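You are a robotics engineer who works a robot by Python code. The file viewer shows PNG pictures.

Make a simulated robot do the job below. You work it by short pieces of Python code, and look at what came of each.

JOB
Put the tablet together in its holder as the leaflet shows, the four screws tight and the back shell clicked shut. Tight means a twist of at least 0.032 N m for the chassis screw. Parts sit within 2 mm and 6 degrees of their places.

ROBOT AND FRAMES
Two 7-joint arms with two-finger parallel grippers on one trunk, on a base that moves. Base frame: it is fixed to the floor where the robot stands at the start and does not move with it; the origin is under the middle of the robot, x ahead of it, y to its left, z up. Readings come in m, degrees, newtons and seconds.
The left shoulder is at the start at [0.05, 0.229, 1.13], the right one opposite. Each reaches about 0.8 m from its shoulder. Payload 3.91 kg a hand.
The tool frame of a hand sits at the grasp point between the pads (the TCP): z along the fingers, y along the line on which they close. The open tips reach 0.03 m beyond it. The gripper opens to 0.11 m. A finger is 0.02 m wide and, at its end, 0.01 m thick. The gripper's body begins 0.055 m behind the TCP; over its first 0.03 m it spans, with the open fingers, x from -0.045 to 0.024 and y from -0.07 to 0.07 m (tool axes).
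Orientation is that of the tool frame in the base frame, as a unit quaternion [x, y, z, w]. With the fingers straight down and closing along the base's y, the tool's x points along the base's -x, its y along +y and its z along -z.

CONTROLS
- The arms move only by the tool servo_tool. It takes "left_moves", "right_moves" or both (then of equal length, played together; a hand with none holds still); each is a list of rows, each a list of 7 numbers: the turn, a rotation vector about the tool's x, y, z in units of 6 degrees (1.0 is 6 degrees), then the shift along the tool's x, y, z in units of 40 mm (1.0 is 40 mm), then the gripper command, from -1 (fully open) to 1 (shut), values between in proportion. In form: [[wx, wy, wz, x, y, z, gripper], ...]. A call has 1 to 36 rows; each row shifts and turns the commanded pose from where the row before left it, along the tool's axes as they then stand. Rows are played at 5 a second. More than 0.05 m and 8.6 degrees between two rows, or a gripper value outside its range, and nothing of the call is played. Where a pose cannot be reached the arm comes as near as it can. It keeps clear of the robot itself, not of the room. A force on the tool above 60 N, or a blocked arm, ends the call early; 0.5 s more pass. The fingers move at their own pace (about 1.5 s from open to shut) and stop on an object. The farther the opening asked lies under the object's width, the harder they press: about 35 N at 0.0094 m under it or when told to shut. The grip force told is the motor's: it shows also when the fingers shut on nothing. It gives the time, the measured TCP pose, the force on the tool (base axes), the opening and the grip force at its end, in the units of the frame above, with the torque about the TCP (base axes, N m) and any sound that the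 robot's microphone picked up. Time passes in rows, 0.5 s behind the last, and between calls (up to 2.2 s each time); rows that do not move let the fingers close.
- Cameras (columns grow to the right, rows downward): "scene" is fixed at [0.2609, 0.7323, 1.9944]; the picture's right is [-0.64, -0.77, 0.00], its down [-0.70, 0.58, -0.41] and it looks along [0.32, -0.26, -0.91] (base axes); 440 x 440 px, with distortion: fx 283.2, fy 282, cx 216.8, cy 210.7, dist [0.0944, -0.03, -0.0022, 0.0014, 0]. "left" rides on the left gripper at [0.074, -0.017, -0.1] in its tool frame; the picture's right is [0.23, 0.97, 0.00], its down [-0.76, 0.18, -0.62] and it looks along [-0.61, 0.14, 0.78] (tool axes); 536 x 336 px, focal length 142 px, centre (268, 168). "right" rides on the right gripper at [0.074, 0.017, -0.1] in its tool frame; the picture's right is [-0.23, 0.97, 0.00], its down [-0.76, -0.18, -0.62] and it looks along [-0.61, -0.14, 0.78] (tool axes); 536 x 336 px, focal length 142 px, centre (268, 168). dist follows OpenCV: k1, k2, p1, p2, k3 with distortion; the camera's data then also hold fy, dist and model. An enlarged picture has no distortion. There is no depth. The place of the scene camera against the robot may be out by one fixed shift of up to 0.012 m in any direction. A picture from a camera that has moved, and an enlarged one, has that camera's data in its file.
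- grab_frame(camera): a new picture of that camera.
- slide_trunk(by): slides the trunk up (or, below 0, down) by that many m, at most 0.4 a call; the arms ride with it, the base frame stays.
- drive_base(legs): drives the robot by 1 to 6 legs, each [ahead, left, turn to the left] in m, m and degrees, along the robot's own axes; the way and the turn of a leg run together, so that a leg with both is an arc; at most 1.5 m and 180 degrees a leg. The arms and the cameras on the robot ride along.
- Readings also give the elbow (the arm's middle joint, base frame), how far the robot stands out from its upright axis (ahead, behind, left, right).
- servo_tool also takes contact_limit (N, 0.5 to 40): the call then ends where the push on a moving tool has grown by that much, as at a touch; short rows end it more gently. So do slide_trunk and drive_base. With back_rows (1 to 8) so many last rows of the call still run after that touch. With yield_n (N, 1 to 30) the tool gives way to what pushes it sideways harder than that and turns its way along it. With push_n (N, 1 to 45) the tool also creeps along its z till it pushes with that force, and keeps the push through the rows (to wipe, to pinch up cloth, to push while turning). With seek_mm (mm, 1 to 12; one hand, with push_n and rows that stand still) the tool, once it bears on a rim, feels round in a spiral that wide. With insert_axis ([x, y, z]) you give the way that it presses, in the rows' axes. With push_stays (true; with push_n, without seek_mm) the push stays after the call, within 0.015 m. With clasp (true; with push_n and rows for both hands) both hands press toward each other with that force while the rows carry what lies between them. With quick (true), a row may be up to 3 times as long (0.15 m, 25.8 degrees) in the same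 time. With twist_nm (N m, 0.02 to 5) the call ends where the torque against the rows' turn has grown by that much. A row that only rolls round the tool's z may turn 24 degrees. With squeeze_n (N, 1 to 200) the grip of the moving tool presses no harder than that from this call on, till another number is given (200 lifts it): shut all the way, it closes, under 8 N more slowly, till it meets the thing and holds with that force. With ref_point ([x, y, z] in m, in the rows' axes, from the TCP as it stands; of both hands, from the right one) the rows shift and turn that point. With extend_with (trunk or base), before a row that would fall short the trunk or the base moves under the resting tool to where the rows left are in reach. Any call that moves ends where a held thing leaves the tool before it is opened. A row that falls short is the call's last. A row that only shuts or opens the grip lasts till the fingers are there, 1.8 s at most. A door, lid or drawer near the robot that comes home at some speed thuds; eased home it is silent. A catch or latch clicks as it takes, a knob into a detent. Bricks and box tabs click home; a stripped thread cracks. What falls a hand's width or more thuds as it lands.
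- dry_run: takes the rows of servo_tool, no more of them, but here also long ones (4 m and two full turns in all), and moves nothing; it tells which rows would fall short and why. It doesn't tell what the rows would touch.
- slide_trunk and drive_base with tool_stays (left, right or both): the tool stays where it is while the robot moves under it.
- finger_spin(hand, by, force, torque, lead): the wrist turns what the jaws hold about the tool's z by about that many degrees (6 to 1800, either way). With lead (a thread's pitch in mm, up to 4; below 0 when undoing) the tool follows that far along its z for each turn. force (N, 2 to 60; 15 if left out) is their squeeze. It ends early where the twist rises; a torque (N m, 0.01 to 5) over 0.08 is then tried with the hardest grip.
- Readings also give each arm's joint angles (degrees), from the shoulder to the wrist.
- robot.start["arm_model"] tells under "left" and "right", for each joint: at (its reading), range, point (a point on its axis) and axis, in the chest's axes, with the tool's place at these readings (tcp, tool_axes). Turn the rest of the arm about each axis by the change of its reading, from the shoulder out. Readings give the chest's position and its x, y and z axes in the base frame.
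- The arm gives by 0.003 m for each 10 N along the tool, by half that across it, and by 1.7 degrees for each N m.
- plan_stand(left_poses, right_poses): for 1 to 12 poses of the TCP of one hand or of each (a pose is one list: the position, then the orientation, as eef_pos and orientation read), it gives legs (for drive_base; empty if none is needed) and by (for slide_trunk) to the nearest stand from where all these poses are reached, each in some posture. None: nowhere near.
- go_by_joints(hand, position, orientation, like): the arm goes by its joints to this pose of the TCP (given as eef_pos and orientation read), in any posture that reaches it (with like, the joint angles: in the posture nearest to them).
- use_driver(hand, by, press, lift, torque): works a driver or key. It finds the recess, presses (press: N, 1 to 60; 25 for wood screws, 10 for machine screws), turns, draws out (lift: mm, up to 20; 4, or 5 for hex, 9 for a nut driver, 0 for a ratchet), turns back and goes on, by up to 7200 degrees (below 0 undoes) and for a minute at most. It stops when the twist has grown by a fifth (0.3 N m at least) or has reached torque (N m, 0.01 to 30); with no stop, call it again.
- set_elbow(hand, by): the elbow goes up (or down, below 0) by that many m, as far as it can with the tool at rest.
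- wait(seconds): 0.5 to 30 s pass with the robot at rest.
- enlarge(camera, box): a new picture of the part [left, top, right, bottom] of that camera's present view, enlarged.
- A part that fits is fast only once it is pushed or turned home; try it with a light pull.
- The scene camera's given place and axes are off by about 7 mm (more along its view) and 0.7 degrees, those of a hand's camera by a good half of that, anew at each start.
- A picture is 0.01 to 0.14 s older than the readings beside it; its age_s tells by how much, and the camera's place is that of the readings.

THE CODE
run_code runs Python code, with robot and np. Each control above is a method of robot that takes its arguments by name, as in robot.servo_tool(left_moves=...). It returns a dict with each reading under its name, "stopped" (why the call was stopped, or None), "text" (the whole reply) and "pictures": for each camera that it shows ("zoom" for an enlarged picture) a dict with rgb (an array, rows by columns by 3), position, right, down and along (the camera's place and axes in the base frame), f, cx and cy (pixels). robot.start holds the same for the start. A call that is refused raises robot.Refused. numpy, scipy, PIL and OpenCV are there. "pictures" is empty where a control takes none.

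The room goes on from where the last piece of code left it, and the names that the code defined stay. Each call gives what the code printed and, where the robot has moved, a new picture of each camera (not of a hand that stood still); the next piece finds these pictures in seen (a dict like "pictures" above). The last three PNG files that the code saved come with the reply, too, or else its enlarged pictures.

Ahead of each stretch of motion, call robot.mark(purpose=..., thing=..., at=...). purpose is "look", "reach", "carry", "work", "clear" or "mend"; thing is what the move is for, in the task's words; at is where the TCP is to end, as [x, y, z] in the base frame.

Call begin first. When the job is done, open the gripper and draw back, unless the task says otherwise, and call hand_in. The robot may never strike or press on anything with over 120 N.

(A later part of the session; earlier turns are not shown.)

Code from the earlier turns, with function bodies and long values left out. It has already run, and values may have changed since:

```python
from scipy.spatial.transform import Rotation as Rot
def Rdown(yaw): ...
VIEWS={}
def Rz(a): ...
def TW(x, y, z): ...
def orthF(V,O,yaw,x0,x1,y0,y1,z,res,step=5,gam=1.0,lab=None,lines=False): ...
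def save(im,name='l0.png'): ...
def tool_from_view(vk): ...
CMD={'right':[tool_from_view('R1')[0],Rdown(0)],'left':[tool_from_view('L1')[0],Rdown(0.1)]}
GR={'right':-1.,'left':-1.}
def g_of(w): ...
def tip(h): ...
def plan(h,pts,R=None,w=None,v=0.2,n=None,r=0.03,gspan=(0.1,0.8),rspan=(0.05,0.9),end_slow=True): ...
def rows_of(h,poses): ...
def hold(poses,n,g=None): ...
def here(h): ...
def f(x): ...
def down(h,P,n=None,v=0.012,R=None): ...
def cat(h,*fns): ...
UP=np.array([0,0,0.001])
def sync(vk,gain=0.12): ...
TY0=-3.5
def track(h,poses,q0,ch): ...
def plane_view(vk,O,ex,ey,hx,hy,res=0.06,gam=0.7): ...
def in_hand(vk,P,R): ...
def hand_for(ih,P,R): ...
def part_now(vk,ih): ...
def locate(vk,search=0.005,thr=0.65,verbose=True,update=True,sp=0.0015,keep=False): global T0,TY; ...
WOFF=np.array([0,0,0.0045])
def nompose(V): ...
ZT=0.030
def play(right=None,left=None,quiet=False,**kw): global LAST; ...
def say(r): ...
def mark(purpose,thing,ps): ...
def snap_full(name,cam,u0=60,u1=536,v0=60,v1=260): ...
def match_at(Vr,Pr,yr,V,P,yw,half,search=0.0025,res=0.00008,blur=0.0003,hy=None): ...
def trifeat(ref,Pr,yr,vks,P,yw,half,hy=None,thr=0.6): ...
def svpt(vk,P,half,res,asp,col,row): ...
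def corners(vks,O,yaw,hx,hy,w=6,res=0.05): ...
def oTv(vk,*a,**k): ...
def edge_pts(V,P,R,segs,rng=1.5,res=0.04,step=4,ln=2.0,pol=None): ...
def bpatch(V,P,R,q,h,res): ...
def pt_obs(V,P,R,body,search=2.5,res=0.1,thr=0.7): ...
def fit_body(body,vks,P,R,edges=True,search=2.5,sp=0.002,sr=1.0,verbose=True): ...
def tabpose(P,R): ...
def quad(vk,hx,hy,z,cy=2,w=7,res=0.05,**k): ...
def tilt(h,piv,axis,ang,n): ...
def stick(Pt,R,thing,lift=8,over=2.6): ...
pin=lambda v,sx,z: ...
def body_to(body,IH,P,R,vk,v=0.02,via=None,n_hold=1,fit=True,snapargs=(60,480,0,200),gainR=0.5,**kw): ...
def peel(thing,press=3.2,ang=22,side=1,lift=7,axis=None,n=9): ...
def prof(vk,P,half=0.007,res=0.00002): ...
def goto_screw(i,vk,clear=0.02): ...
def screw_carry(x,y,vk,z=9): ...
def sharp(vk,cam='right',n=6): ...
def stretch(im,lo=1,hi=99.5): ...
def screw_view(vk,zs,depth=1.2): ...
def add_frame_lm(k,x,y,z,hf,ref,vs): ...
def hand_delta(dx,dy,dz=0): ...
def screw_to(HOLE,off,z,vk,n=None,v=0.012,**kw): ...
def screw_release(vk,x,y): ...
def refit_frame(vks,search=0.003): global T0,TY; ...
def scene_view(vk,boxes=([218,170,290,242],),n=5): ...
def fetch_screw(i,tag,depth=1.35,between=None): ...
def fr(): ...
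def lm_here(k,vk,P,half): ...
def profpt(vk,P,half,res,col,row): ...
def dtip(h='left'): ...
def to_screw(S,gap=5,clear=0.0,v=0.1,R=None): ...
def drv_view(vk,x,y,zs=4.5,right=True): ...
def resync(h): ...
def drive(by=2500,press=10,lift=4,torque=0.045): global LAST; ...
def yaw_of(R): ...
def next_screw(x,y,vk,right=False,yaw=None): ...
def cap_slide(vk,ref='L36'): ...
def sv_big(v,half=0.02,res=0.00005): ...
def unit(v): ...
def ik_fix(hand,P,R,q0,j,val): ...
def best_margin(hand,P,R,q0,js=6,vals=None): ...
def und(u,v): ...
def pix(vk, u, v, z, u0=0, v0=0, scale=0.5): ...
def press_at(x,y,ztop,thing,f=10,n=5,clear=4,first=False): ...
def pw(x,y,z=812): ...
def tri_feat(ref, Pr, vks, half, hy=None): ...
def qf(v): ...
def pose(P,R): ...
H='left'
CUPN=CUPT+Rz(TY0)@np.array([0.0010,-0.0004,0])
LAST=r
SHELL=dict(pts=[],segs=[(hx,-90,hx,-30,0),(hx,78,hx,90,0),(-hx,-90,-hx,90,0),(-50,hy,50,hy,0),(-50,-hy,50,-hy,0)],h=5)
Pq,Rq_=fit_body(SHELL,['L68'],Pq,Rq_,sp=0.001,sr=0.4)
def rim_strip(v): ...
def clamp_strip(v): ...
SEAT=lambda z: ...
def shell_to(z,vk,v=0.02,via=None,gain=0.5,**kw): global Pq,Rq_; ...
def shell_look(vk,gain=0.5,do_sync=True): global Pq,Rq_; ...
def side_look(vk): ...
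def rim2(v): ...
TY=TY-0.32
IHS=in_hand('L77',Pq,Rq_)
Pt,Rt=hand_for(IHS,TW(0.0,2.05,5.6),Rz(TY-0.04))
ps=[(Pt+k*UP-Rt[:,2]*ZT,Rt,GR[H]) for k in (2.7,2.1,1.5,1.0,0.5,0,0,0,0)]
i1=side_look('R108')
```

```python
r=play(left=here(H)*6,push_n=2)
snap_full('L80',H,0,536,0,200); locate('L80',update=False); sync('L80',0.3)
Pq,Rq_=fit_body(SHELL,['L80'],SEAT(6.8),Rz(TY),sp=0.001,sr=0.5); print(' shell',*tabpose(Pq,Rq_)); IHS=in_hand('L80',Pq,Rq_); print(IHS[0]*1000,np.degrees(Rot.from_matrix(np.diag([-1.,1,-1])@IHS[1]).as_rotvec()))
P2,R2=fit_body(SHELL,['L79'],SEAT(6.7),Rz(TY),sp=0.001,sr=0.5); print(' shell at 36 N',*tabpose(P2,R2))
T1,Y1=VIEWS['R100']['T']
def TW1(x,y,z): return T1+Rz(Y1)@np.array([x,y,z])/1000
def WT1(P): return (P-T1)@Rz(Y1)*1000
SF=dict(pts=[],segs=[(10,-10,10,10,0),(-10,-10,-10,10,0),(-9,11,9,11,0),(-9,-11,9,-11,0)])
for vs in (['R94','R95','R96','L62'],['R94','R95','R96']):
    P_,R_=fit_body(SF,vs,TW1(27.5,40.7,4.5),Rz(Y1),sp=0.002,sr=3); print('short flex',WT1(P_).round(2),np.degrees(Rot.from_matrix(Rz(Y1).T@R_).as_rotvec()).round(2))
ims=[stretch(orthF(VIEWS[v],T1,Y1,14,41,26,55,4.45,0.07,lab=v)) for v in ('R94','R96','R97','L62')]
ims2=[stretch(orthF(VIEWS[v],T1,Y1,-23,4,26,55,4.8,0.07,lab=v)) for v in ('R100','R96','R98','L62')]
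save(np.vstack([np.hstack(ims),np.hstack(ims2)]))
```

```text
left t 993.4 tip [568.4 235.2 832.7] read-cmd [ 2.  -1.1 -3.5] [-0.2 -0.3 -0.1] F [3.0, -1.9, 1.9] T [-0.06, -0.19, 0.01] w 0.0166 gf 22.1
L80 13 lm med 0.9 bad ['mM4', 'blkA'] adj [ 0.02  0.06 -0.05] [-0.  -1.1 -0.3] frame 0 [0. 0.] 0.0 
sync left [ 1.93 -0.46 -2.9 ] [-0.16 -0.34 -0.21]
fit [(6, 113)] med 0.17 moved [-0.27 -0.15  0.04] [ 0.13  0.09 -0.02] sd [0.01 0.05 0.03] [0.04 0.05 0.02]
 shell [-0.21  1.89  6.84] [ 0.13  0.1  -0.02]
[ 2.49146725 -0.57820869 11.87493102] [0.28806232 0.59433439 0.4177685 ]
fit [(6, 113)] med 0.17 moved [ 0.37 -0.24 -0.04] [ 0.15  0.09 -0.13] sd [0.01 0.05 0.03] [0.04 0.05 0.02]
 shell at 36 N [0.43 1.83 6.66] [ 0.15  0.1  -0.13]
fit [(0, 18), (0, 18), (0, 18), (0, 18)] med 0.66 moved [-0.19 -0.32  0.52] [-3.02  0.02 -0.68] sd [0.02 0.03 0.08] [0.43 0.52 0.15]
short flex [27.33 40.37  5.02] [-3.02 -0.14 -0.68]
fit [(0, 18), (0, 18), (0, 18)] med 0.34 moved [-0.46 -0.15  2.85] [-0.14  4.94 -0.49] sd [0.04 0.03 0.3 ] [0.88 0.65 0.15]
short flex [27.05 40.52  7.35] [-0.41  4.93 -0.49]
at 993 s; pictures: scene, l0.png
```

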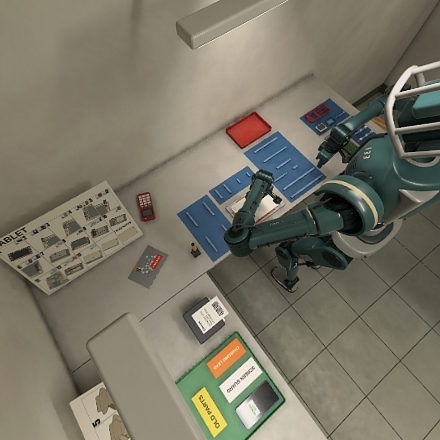

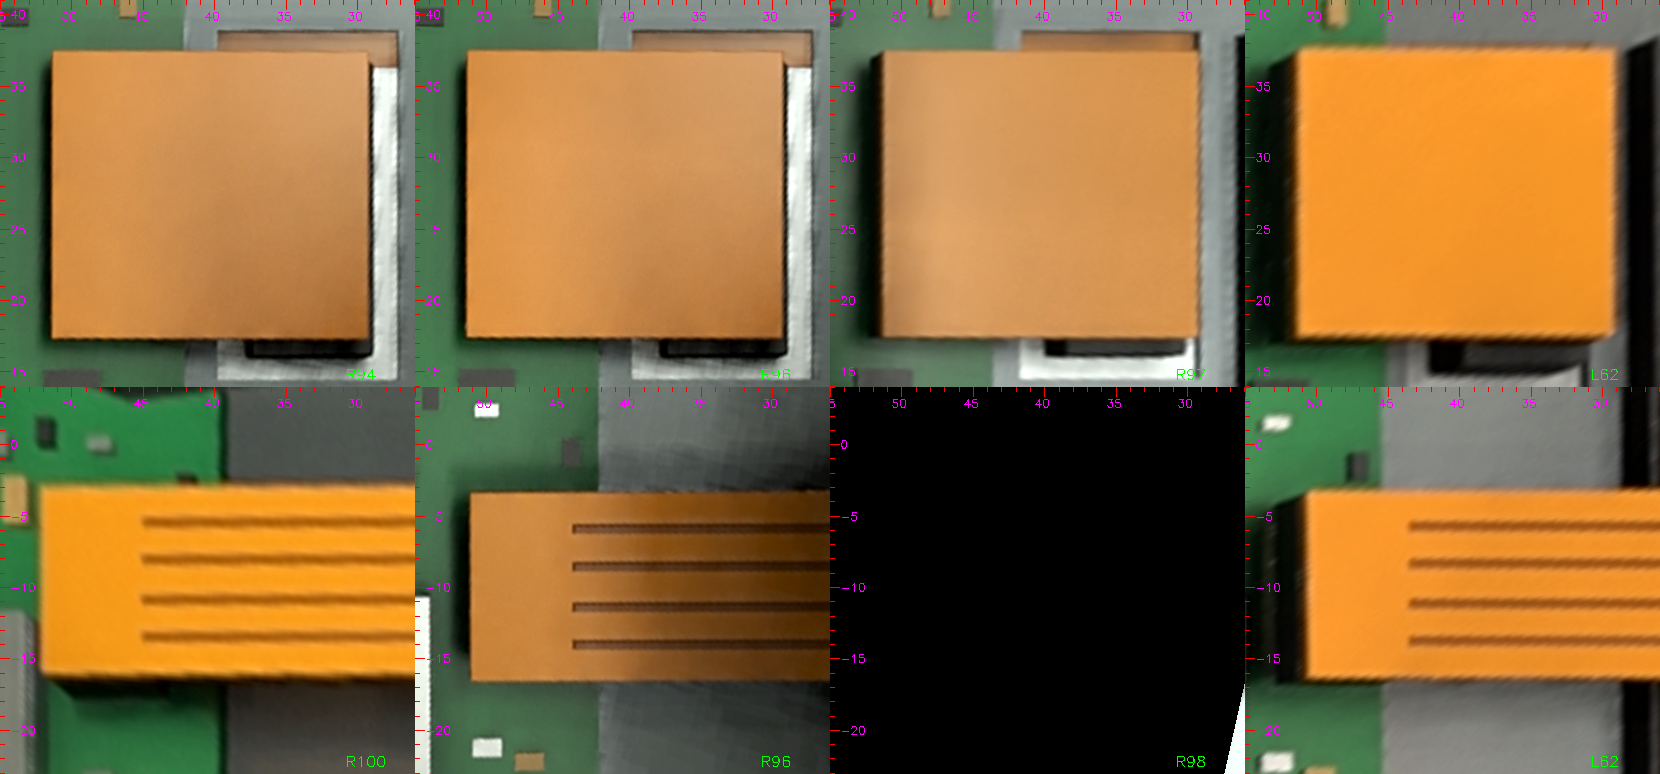

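```python
def peel2(thing,face,press=2.6,ang=22,side=1,lift=8,n=9):
    a=tip(H); axis=Rz(TY)[:,0]
    def t():
        R_=CMD[H][1]; d=np.cross([0,0,1.],axis)*side; piv=tip(H)+R_[:,2]*face+d*0.0147; return tilt(H,piv,axis,-ang*side,n)
    ps=cat(H,lambda:hold(down(H,a-press*UP+hand_delta(-1.0,0.3),n=2),1),t,lambda:hold(plan(H,[tip(H)+lift*UP],n=3),1))
    d=robot.dry_run(left_moves=rows_of(H,ps)); print(d['text']); assert 'every row' in d['text']
    mark('clear',thing,ps); return play(left=ps)
r=peel2('back shell (step 13)',0.0119)
snap_full('L81',H,0,536,0,200); locate('L81',update=False); sync('L81',0.3)
Pq,Rq_=fit_body(SHELL,['L81'],SEAT(6.8),Rz(TY),sp=0.001,sr=0.5); print(' shell',*tabpose(Pq,Rq_))
i1=side_look('R109'); save(i1,'l1.png')
```

```text
every row is in reach
left t 996.7 tip [569.7 240.6 839.9] read-cmd [-3.2  0.8 -2.6] [ 0.  -0.2 -0.1] F [-0.4, 0.0, 0.1] T [0.0, 0.01, 0.04] w 0.0166 gf 22.0
>> heard: snap
L81 13 lm med 1.05 bad ['blkA', 'matN'] adj [-0.    0.07 -0.13] [ 0.3 -0.2 -0.3] frame 0 [0. 0.] 0.0 
sync left [-1.48  1.4  -1.83] [-0.01 -0.06 -0.1 ]
fit [(6, 110)] med 0.12 moved [0.06 0.01 0.25] [ 0.11  0.07 -0.01] sd [0.02 0.06 0.04] [0.06 0.04 0.02]
 shell [0.11 2.06 7.05] [ 0.1   0.08 -0.01]
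R109 9 lm med 0.93 bad [] adj [ 0.07 -0.03  0.07] [-1.   1.7  1.3] frame 0 [0. 0.] 0.0
at 997 s; pictures: scene, left, l1.png
```

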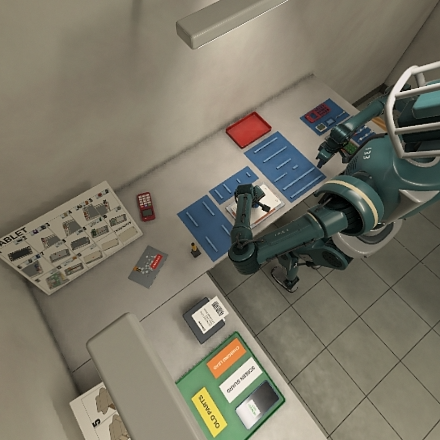

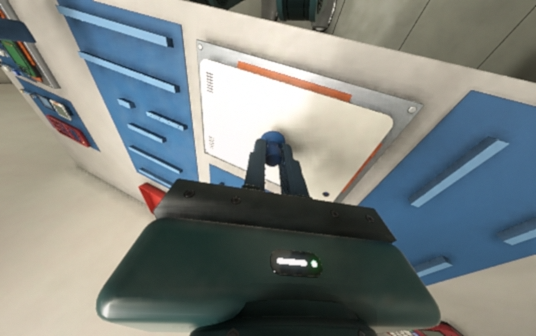

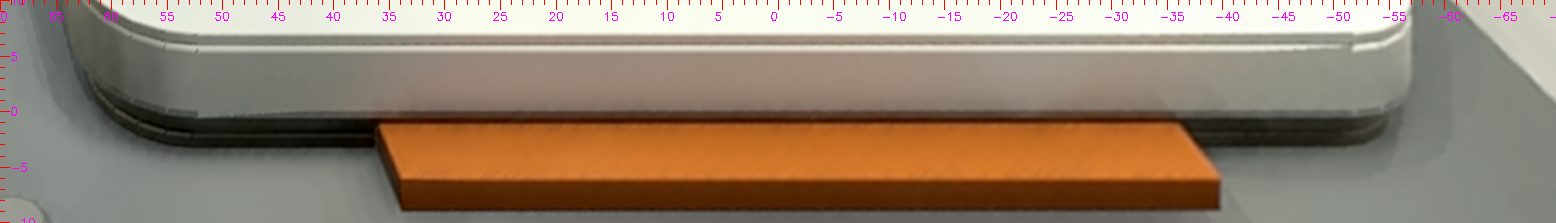

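```python
def enl(cam,box,name):
    p=robot.enlarge(camera=cam,box=box)['pictures']['zoom']; save(p['rgb'],name); return p
pl=robot.grab_frame(camera='left')['pictures']['left']; pr=robot.grab_frame(camera='right')['pictures']['right']; psn=robot.grab_frame(camera='scene')['pictures']['scene']
import cv2
save(cv2.resize(pl['rgb'],None,fx=2,fy=2,interpolation=cv2.INTER_CUBIC),'l0.png')
save(cv2.resize(pr['rgb'],None,fx=2,fy=2,interpolation=cv2.INTER_CUBIC),'l1.png')
save(cv2.resize(psn['rgb'],None,fx=2,fy=2,interpolation=cv2.INTER_CUBIC),'l2.png')
print(LAST['text'])
```

```text
time: 996.7
left_eef_pos: [0.5671, 0.2527, 0.8696]
left_orientation: [0.033, 0.981, -0.191, -0.002]
left_wrist_force: [-0.4, 0.0, 0.1]
left_torque: [0.0, 0.01, 0.04]
left_width: 0.0166
left_grasp_force: 22.0
left_joint angles: [49.2, 72.7, -81.2, 118.0, 82.8, -54.6, 36.6]
left_elbow: [0.3748, 0.5228, 1.1592]
right_eef_pos: [0.5138, -0.1217, 0.8867]
right_orientation: [-0.037, 0.999, -0.001, 0.001]
right_wrist_force: [0.2, 0.0, -1.1]
right_torque: [-0.02, 0.02, 0.0]
right_width: 0.0193
right_grasp_force: 0.1
right_joint angles: [54.3, 42.5, -88.6, 130.6, -125.0, 89.8, -96.5]
right_elbow: [0.4848, -0.4208, 1.0857]
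left joints allow a turn about the tool's z of: [210.0, -130.0]
trunk travel left (down, up): [-0.449, 0.054]
robot x, y, heading: [0.2378, -0.0002, -0.1]
stands out: [0.382, 0.295, 0.583, 0.483]
chest position: [0.2386, 0.003, 1.2289]
chest axes: [[1.0, -0.0022, -0.0001], [0.0022, 1.0, 0.0001], [0.0001, -0.0001, 1.0]]
heard: snap
at 997 s; pictures: l0.png, l1.png, l2.png
```

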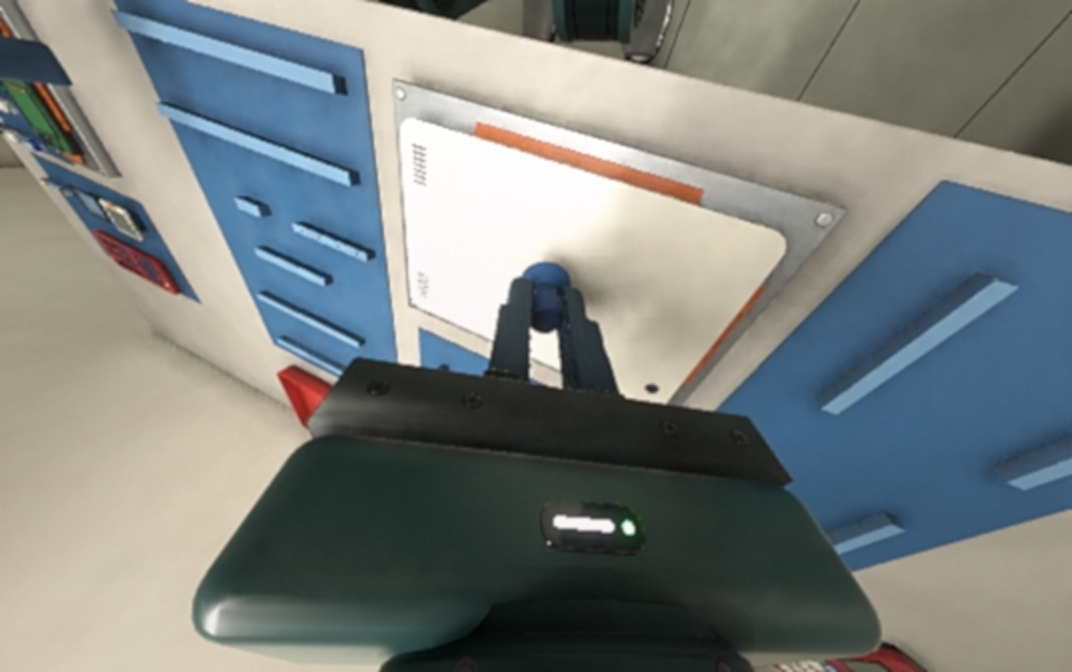

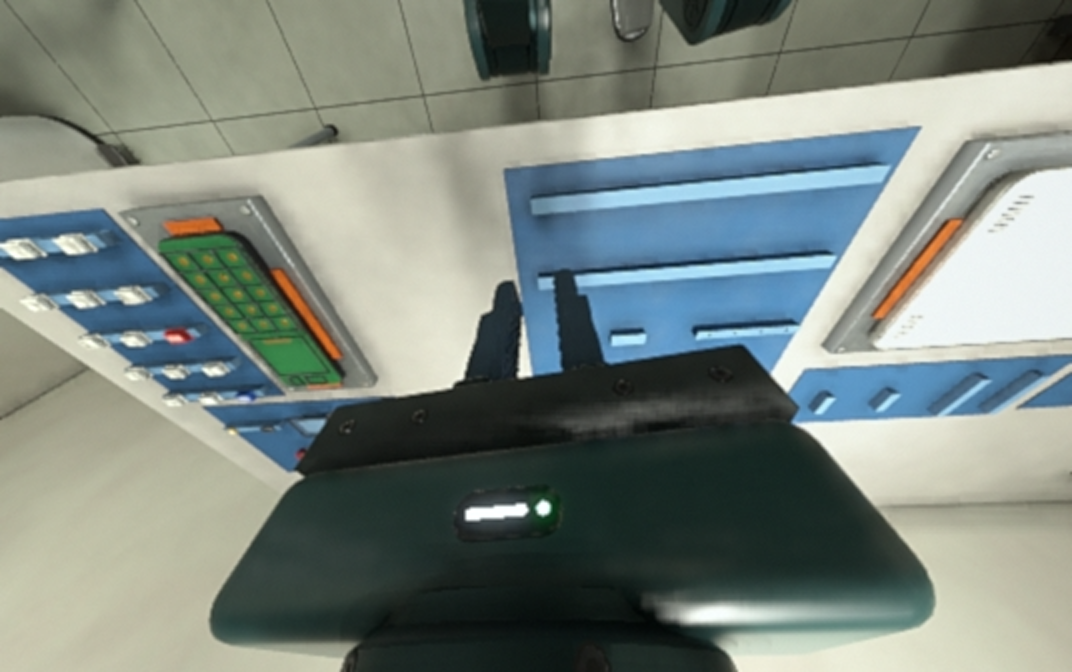

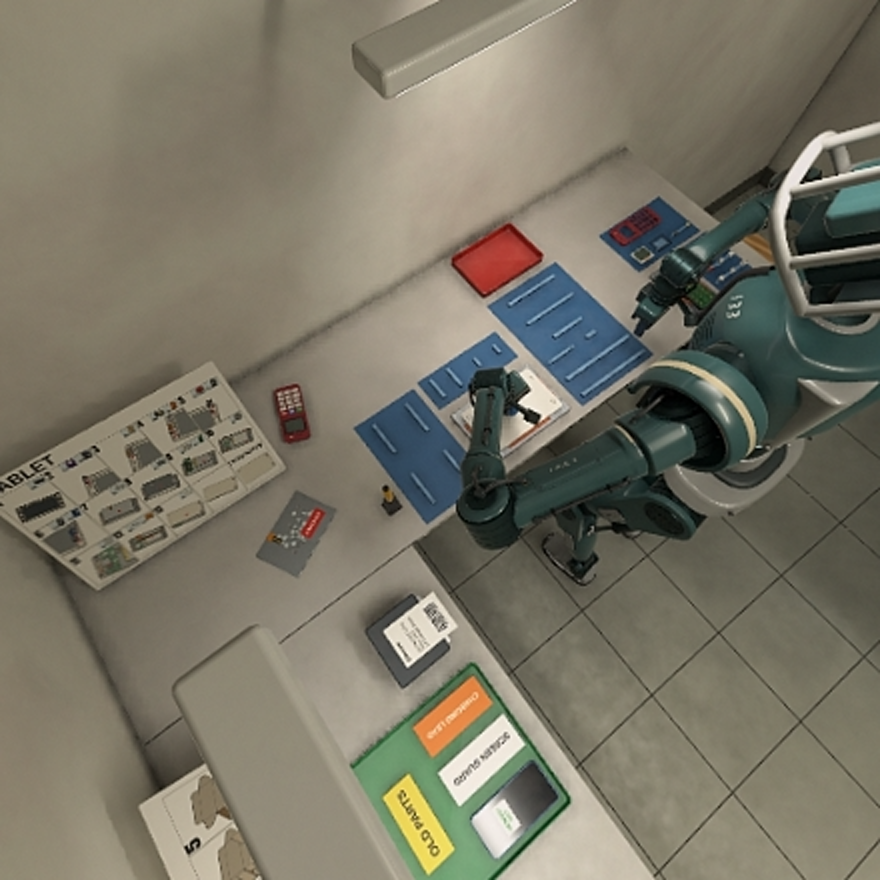

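```python
p=robot.enlarge(camera='scene',box=[72,200,145,273])['pictures']['zoom']; print(p['rgb'].shape)
save(cv2.resize(p['rgb'],None,fx=2,fy=2,interpolation=cv2.INTER_CUBIC),'l0.png')
p=robot.enlarge(camera='scene',box=[30,225,103,298])['pictures']['zoom']
save(cv2.resize(p['rgb'],None,fx=2,fy=2,interpolation=cv2.INTER_CUBIC),'l1.png')
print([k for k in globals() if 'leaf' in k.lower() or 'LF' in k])
import os; print(sorted(os.listdir('.'))[:80])
```

```text
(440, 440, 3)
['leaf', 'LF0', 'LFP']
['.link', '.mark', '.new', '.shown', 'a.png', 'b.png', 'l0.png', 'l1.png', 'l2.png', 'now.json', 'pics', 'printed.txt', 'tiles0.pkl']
at 997 s; pictures: l0.png, l1.png
```

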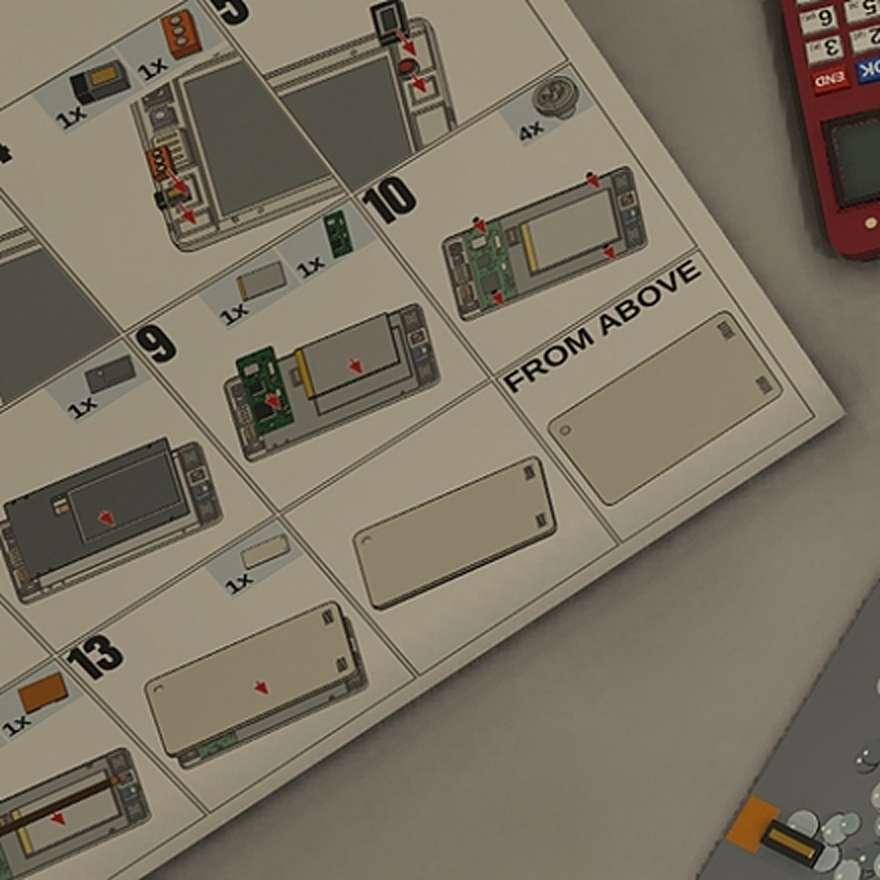

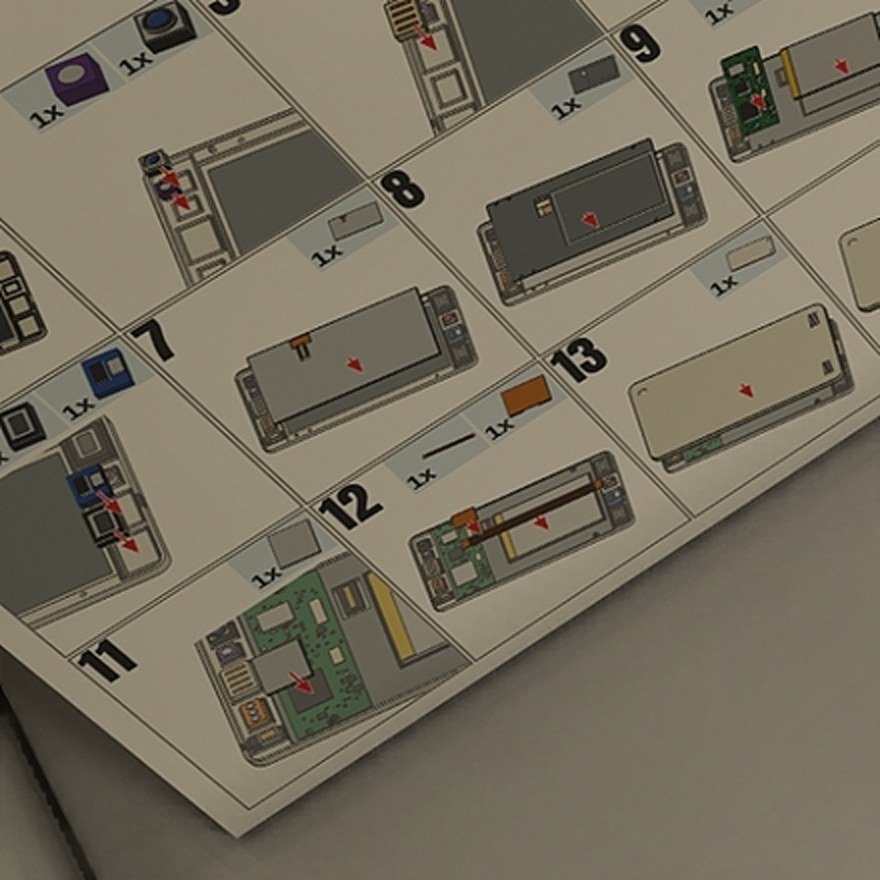

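```python
H='left'
Pt=TW(3.0,2.0,7.05+11.9); print(Pt, tip(H))
R_=Rdown(TY0)
ps=cat(H,lambda:plan(H,[Pt+2.0*UP],R=R_,n=9,rspan=(0.0,0.85)),lambda:hold(down(H,Pt-2.6*UP,n=3),3))
d=robot.dry_run(left_moves=rows_of(H,ps)); print(d['text']); assert 'every row' in d['text']
# lowest rim point of the cup on the way
for p,Rk,g in ps[:10]:
    c=p+Rk[:,2]*(ZT+0.0119); print(round((c[2]-0.0147*np.sqrt(1-Rk[2,2]**2)-SEAT(7.05)[2])*1000,1),end=' ')
print()
mark('work','back shell',ps); r=play(left=ps)
save(side_look('R110'),'l1.png')
```

```text
[0.57116823 0.23420408 0.83005204] [0.56826079 0.24201409 0.83803823]
every row is in reach
3.3 3.1 3.0 2.9 2.8 2.8 2.8 2.2 2.0 0.5 
left t 999.8 tip [571.2 234.2 827.5] read-cmd [-1.4 -0.2  1.6] [ 0.2 -0.1 -0.3] F [-0.4, 0.7, 4.3] T [-0.04, -0.03, -0.03] w 0.0166 gf 22.5
R110 9 lm med 0.84 bad [] adj [ 0.07 -0.03  0.06] [-0.9  1.7  1.3] frame 0 [0. 0.] 0.0
at 1000 s; pictures: scene, left, l1.png
```

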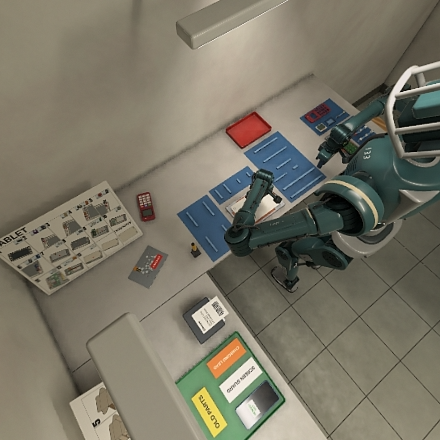

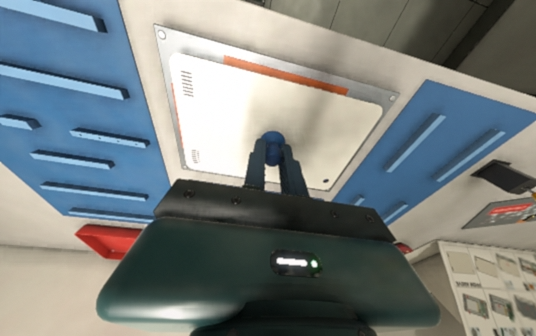

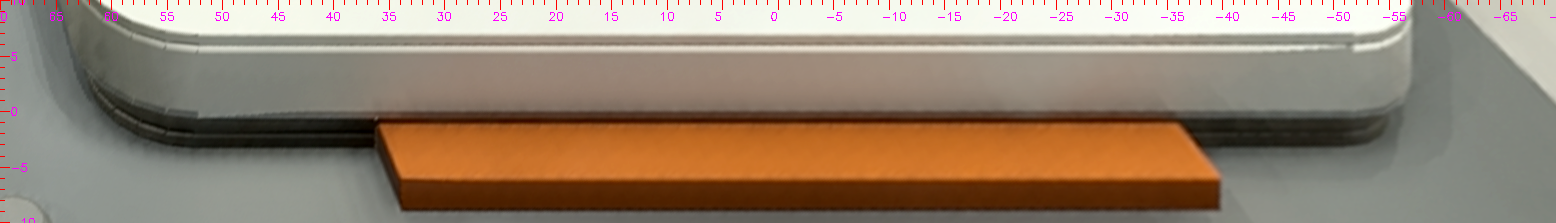

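```python
ps=cat(H,lambda:hold(down(H,Pt-3.6*UP,n=1),2),lambda:hold(down(H,Pt+0.6*UP,n=4),4))
mark('work','back shell',ps); r=play(left=ps); print([l for l in r['text'].split('\n') if 'mean' in l or 'heard' in l])
save(side_look('R111'),'l1.png')
```

```text
left t 1002.1 tip [571.2 234.2 830.7] read-cmd [-1.3 -0.1 -1.4] [ 0.1 -0.  -0.3] F [0.0, 0.9, -2.6] T [-0.05, -0.05, -0.02] w 0.0166 gf 22.6
['left_mean force: [-0.17, -0.15, -2.94]', 'right_mean force: [-0.2, -0.41, -0.3]']
R111 9 lm med 0.95 bad [] adj [ 0.07 -0.04  0.06] [-0.9  1.7  1.3] frame 0 [0. 0.] 0.0
at 1002 s; pictures: scene, l1.png
```

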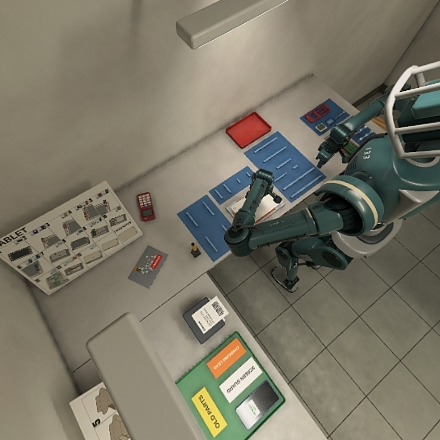

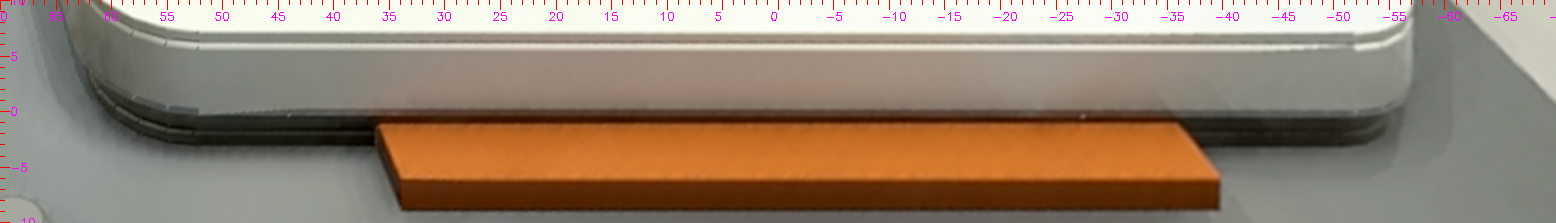

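```python
snap_full('L82','left',0,536,0,200); locate('L82',update=False)
Pq,Rq_=fit_body(SHELL,['L82'],SEAT(6.8),Rz(TY),sp=0.001,sr=0.5); print(' shell',*tabpose(Pq,Rq_))
Pq,Rq_=fit_body(SHELL,['L82','R111'],SEAT(6.8),Rz(TY),sp=0.001,sr=0.5); print(' shell both',*tabpose(Pq,Rq_))
Pq,Rq_=fit_body(SHELL,['L81','R109'],SEAT(6.8),Rz(TY),sp=0.001,sr=0.5); print(' shell before',*tabpose(Pq,Rq_))
p=robot.enlarge(camera='left',box=[140,10,420,200])['pictures']['zoom']; save(cv2.resize(p['rgb'],None,fx=2,fy=2,interpolation=cv2.INTER_CUBIC),'l0.png')
```

```text
L82 13 lm med 1.07 bad ['blkA'] adj [ 0.02  0.1  -0.08] [ 0.2 -1.2 -0.6] frame 0 [0. 0.] 0.0 
fit [(6, 113)] med 0.17 moved [ 0.19 -0.05  0.3 ] [ 0.15  0.19 -0.01] sd [0.01 0.05 0.03] [0.04 0.05 0.02]
 shell [0.24 2.01 7.1 ] [ 0.13  0.2  -0.01]
fit [(6, 113), (5, 42)] med 0.33 moved [0.17 0.05 0.34] [ 0.06  0.23 -0.04] sd [0.01 0.02 0.02] [0.02 0.03 0.01]
 shell both [0.22 2.11 7.14] [ 0.04  0.23 -0.04]
fit [(6, 110), (5, 42)] med 0.26 moved [0.05 0.08 0.22] [ 0.05  0.07 -0.05] sd [0.02 0.02 0.04] [0.02 0.03 0.01]
 shell before [0.1  2.13 7.02] [ 0.04  0.07 -0.05]
at 1002 s; pictures: l0.png
```

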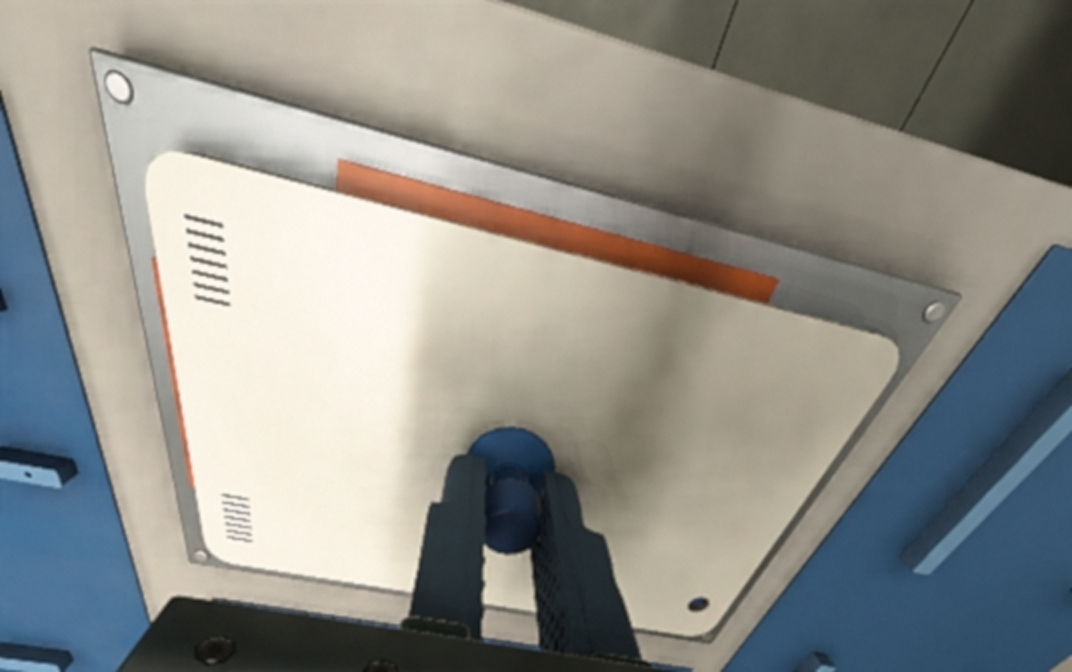

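```python
r=peel2('suction lifter',0.0125,press=3.4)
save(side_look('R112'),'l1.png')
```

```text
every row is in reach
left t 1005.4 tip [570.5 240.3 839.8] read-cmd [-2.4 -1.6 -0.7] [0.3 0.1 0.2] F [-0.9, 0.1, -0.8] T [-0.03, 0.0, -0.02] w 0.0166 gf 22.2
R112 9 lm med 0.96 bad [] adj [ 0.07 -0.04  0.06] [-0.9  1.7  1.3] frame 0 [0. 0.] 0.0
at 1005 s; pictures: scene, left, l1.png
```

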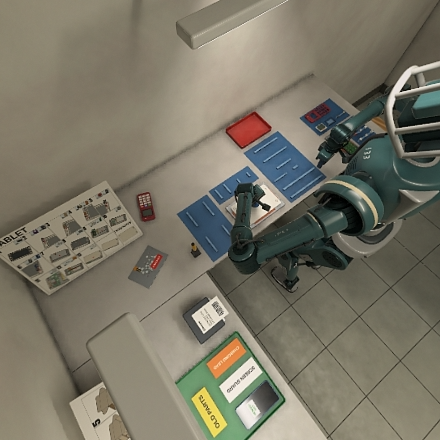

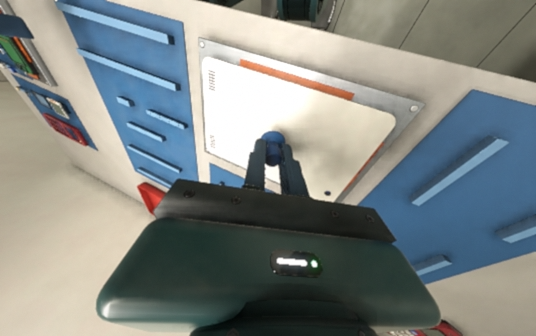

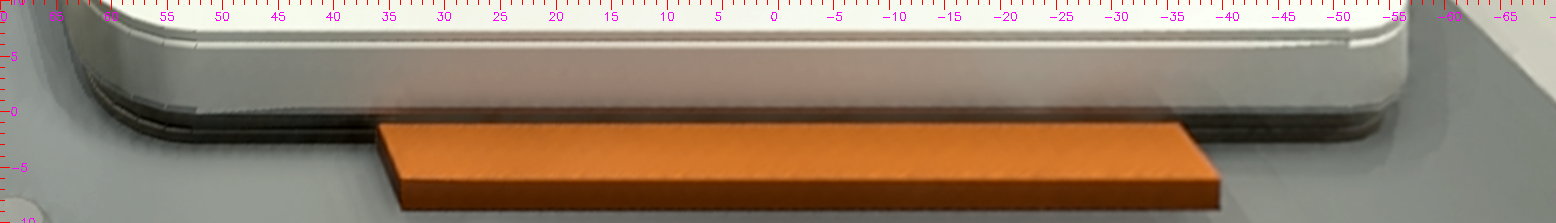

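```python
snap_full('L83','left',0,536,0,200); locate('L83',update=False)
Pq,Rq_=fit_body(SHELL,['L83'],SEAT(6.8),Rz(TY),sp=0.001,sr=0.5); print(' shell',*tabpose(Pq,Rq_))
Pq,Rq_=fit_body(SHELL,['L83','R112'],SEAT(6.8),Rz(TY),sp=0.001,sr=0.5); print(' shell both',*tabpose(Pq,Rq_))
P_,R_=tool_from_view('L83'); print('tip vis',(P_+R_[:,2]*ZT)*1000, tip('left')*1000)
p=robot.enlarge(camera='left',box=[230,110,320,200])['pictures']['zoom']; save(cv2.resize(p['rgb'],None,fx=2,fy=2,interpolation=cv2.INTER_CUBIC),'l0.png')
p=robot.enlarge(camera='scene',box=[150,170,223,243])['pictures']['zoom']; save(cv2.resize(p['rgb'],None,fx=2,fy=2,interpolation=cv2.INTER_CUBIC),'l1.png')
```

```text
L83 15 lm med 1.03 bad ['blkA', 'matN'] adj [-0.02  0.11 -0.09] [ 0.   0.6 -0.8] frame 0 [0. 0.] 0.0 
fit [(6, 111)] med 0.12 moved [0.1  0.49 0.16] [ 0.09  0.12 -0.01] sd [0.02 0.06 0.04] [0.06 0.04 0.02]
 shell [0.12 2.54 6.96] [ 0.09  0.13 -0.01]
fit [(6, 111), (5, 42)] med 0.29 moved [0.09 0.59 0.12] [-0.    0.09 -0.05] sd [0.02 0.02 0.04] [0.02 0.03 0.01]
 shell both [0.11 2.64 6.92] [-0.01  0.09 -0.05]
tip vis [570.17715775 240.44039919 839.44463724] [570.53828029 240.30690154 839.84855486]
at 1005 s; pictures: l0.png, l1.png
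```

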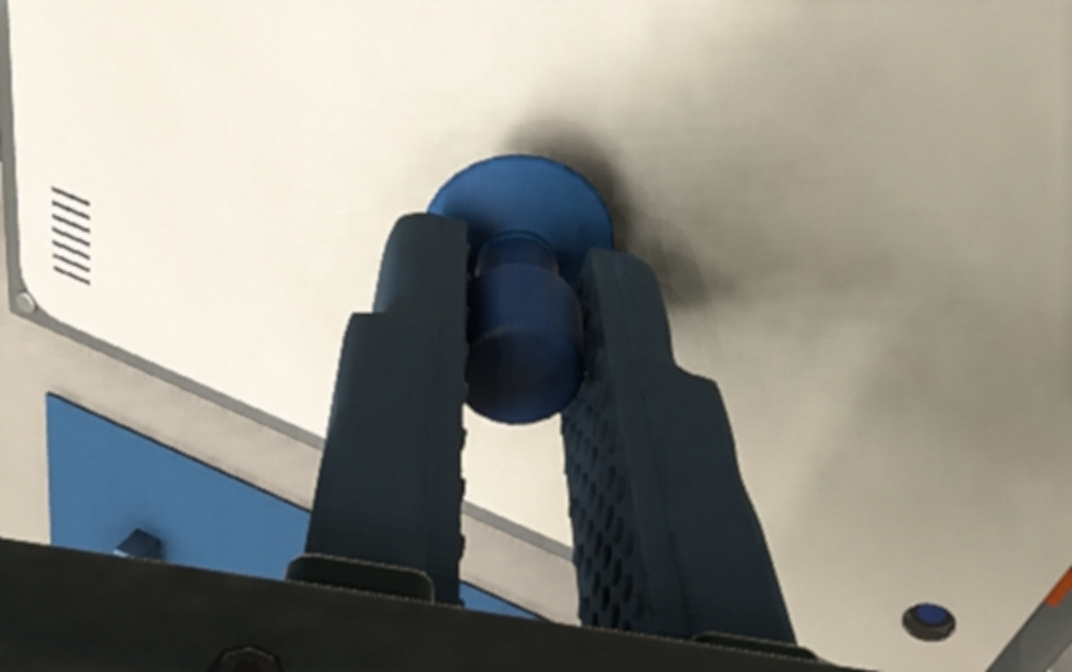

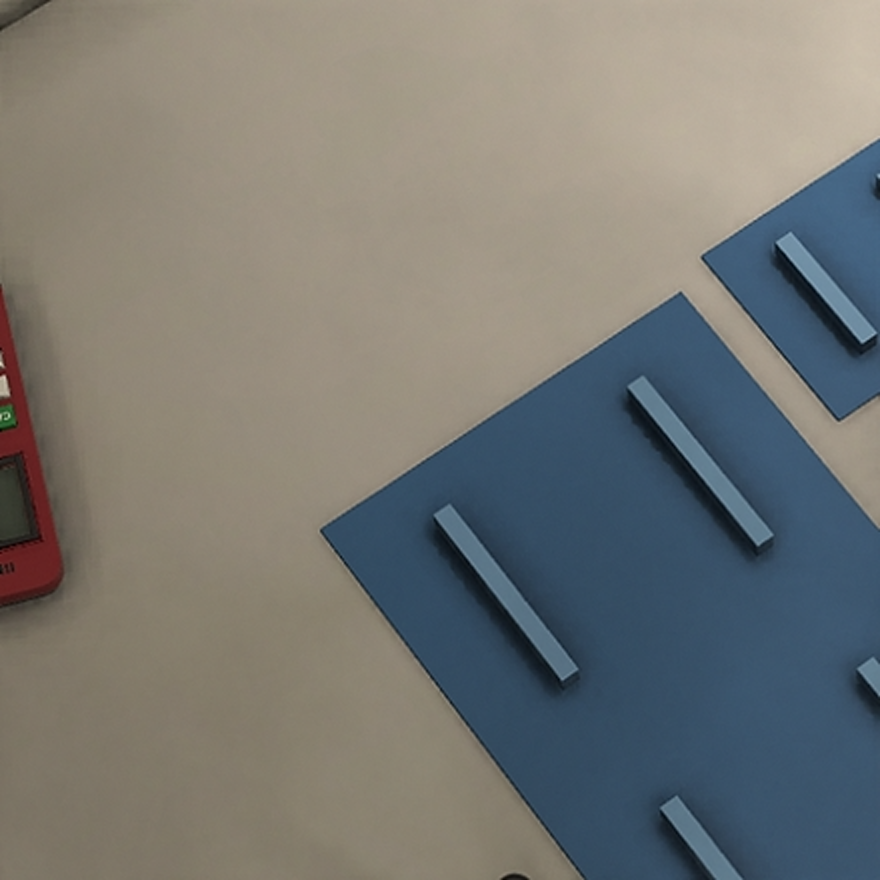

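```python
H='left'
Ph=np.array([CUPN[0]+0.003,CUPN[1],0.7946+0.0119]); a=tip(H)
ps=plan(H,[[a[0]+0.004,a[1]+0.008,0.875],[Ph[0],Ph[1],0.875],Ph+5*UP],R=Rdown(TY0),v=0.2,r=0.035,rspan=(0.05,0.5))
d=robot.dry_run(left_moves=rows_of(H,ps)); print(len(ps),d['text']); assert 'every row' in d['text']
mark('carry','suction lifter',ps); r=play(left=hold(ps,1))
p=robot.enlarge(camera='left',box=[210,90,340,220])['pictures']['zoom']; save(cv2.resize(p['rgb'],None,fx=2,fy=2,interpolation=cv2.INTER_CUBIC),'l0.png')
```

```text
17 every row is in reach
left t 1009.1 tip [714.  593.7 811.5] read-cmd [-0.7  0.   0.8] [ 0.   0.2 -0.1] F [0.0, 0.0, -0.1] T [0.0, 0.0, -0.01] w 0.0166 gf 22.0
at 1009 s; pictures: scene, left, l0.png
```

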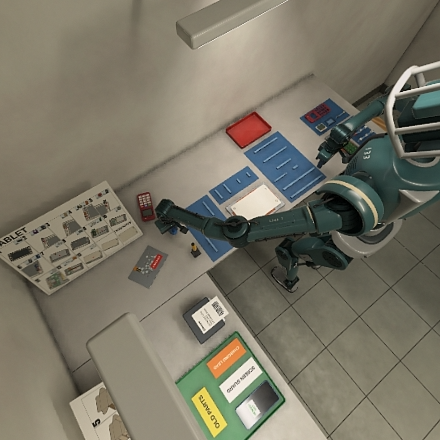

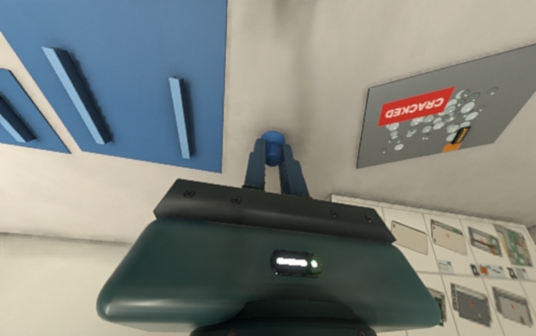

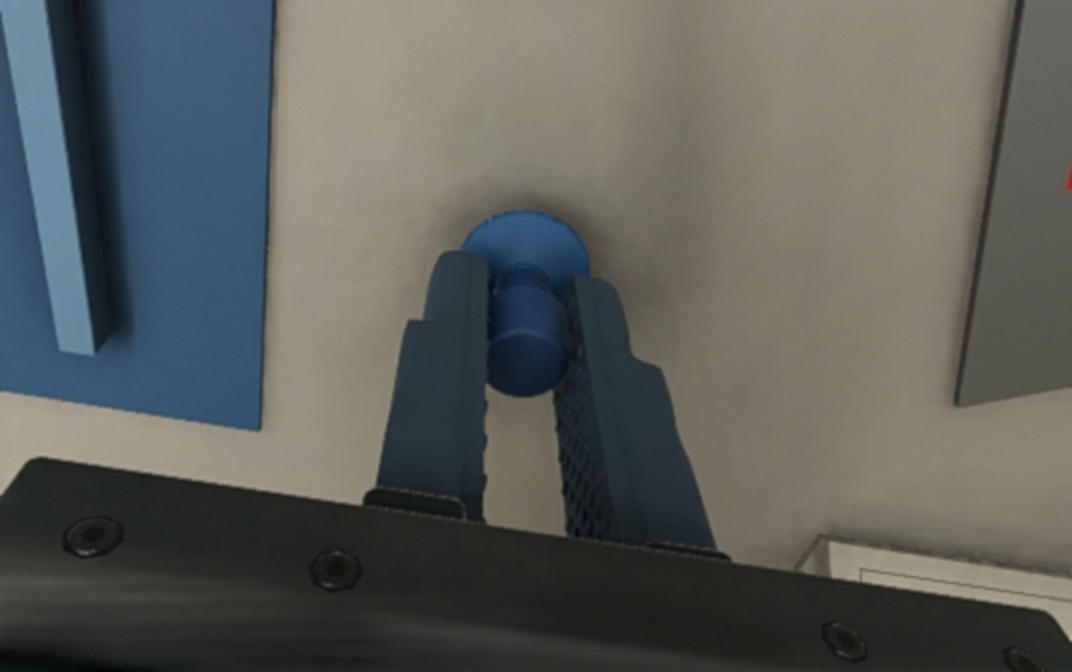

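```python
ps=down(H,Ph-3.0*UP,n=8)
mark('carry','suction lifter',ps); r=play(left=ps,contact_limit=1.5); print(r['stopped']); print('tip z read',(r['left_eef_pos'][2]-WOFF[2]-ZT)*1000)
p=robot.enlarge(camera='left',box=[210,90,340,220])['pictures']['zoom']; save(cv2.resize(p['rgb'],None,fx=2,fy=2,interpolation=cv2.INTER_CUBIC),'l0.png')
```

```text
left t 1011.4 tip [714.  593.7 803.5] read-cmd [-0.8  0.4  2.2] [ 0.   0.1 -0.1] F [-0.1, 0.9, -0.8] T [0.01, -0.01, -0.02] w 0.0166 gf 22.2
>> stopped in row 8 (left hand): the force on the tool changed by as much as was asked; the commanded pose now lies on the row's line, as far along as the tool got
stopped in row 8 (left hand): the force on the tool changed by as much as was asked; the commanded pose now lies on the row's line, as far along as the tool got
tip z read 805.6999999999999
at 1011 s; pictures: scene, left, l0.png
```

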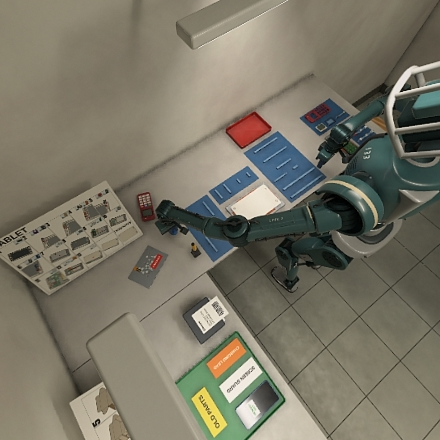

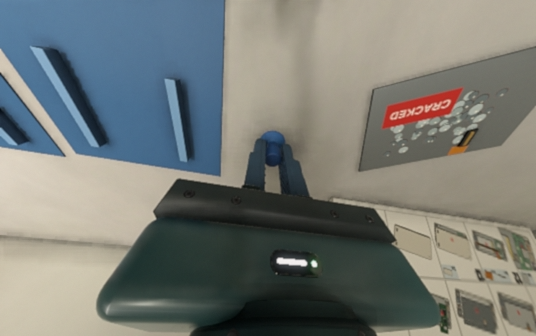

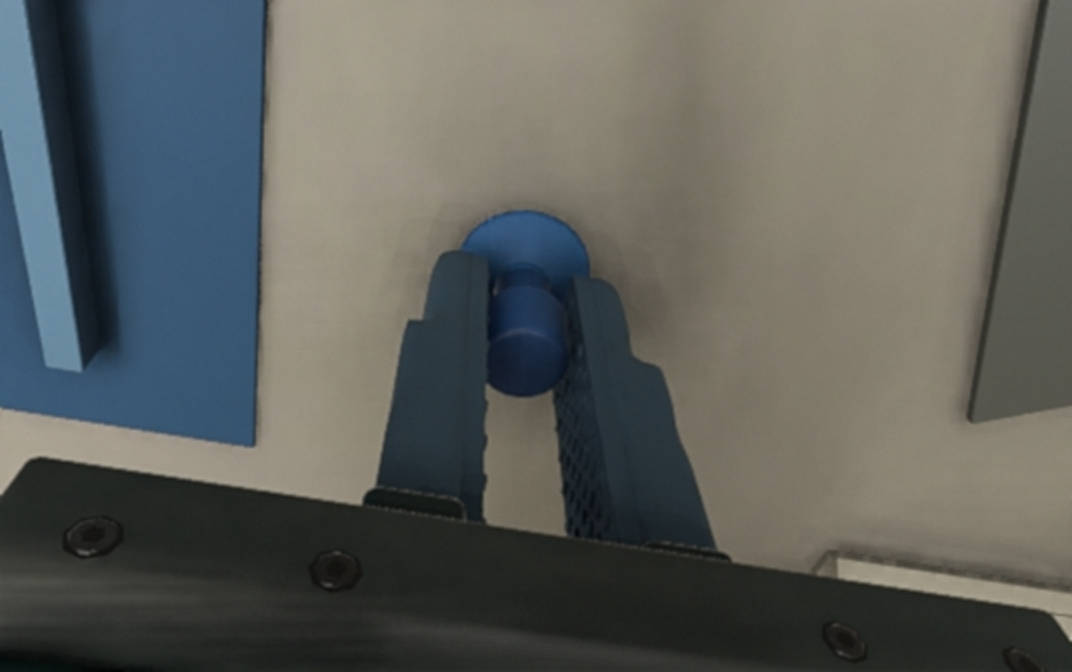

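```python
resync('left'); CMD['left'][1]=Rdown(TY0)
a=tip('left')
ps=cat('left',lambda:hold(here('left'),3,g=g_of(0.036))[1:],lambda:plan('left',[[a[0],a[1],0.93],[0.63,0.56,1.01]],w=0.07,v=0.2,r=0.05,gspan=(0.4,0.9)))
d=robot.dry_run(left_moves=rows_of('left',ps)); print(len(ps),d['text']); assert 'every row' in d['text']
mark('clear','suction lifter',ps); r=play(left=ps)
p=robot.enlarge(camera='scene',box=[140,200,213,273])['pictures']['zoom']; save(cv2.resize(p['rgb'],None,fx=2,fy=2,interpolation=cv2.INTER_CUBIC),'l1.png')
```

```text
12 every row is in reach
left t 1014.4 tip [ 630.  560. 1010.] read-cmd [ 0.2 -1.1  0.3] [ 0.1 -0.   0.1] F [0.2, 0.1, 0.0] T [-0.02, 0.02, -0.02] w 0.0691 gf 0.0
at 1014 s; pictures: scene, left, l1.png
```

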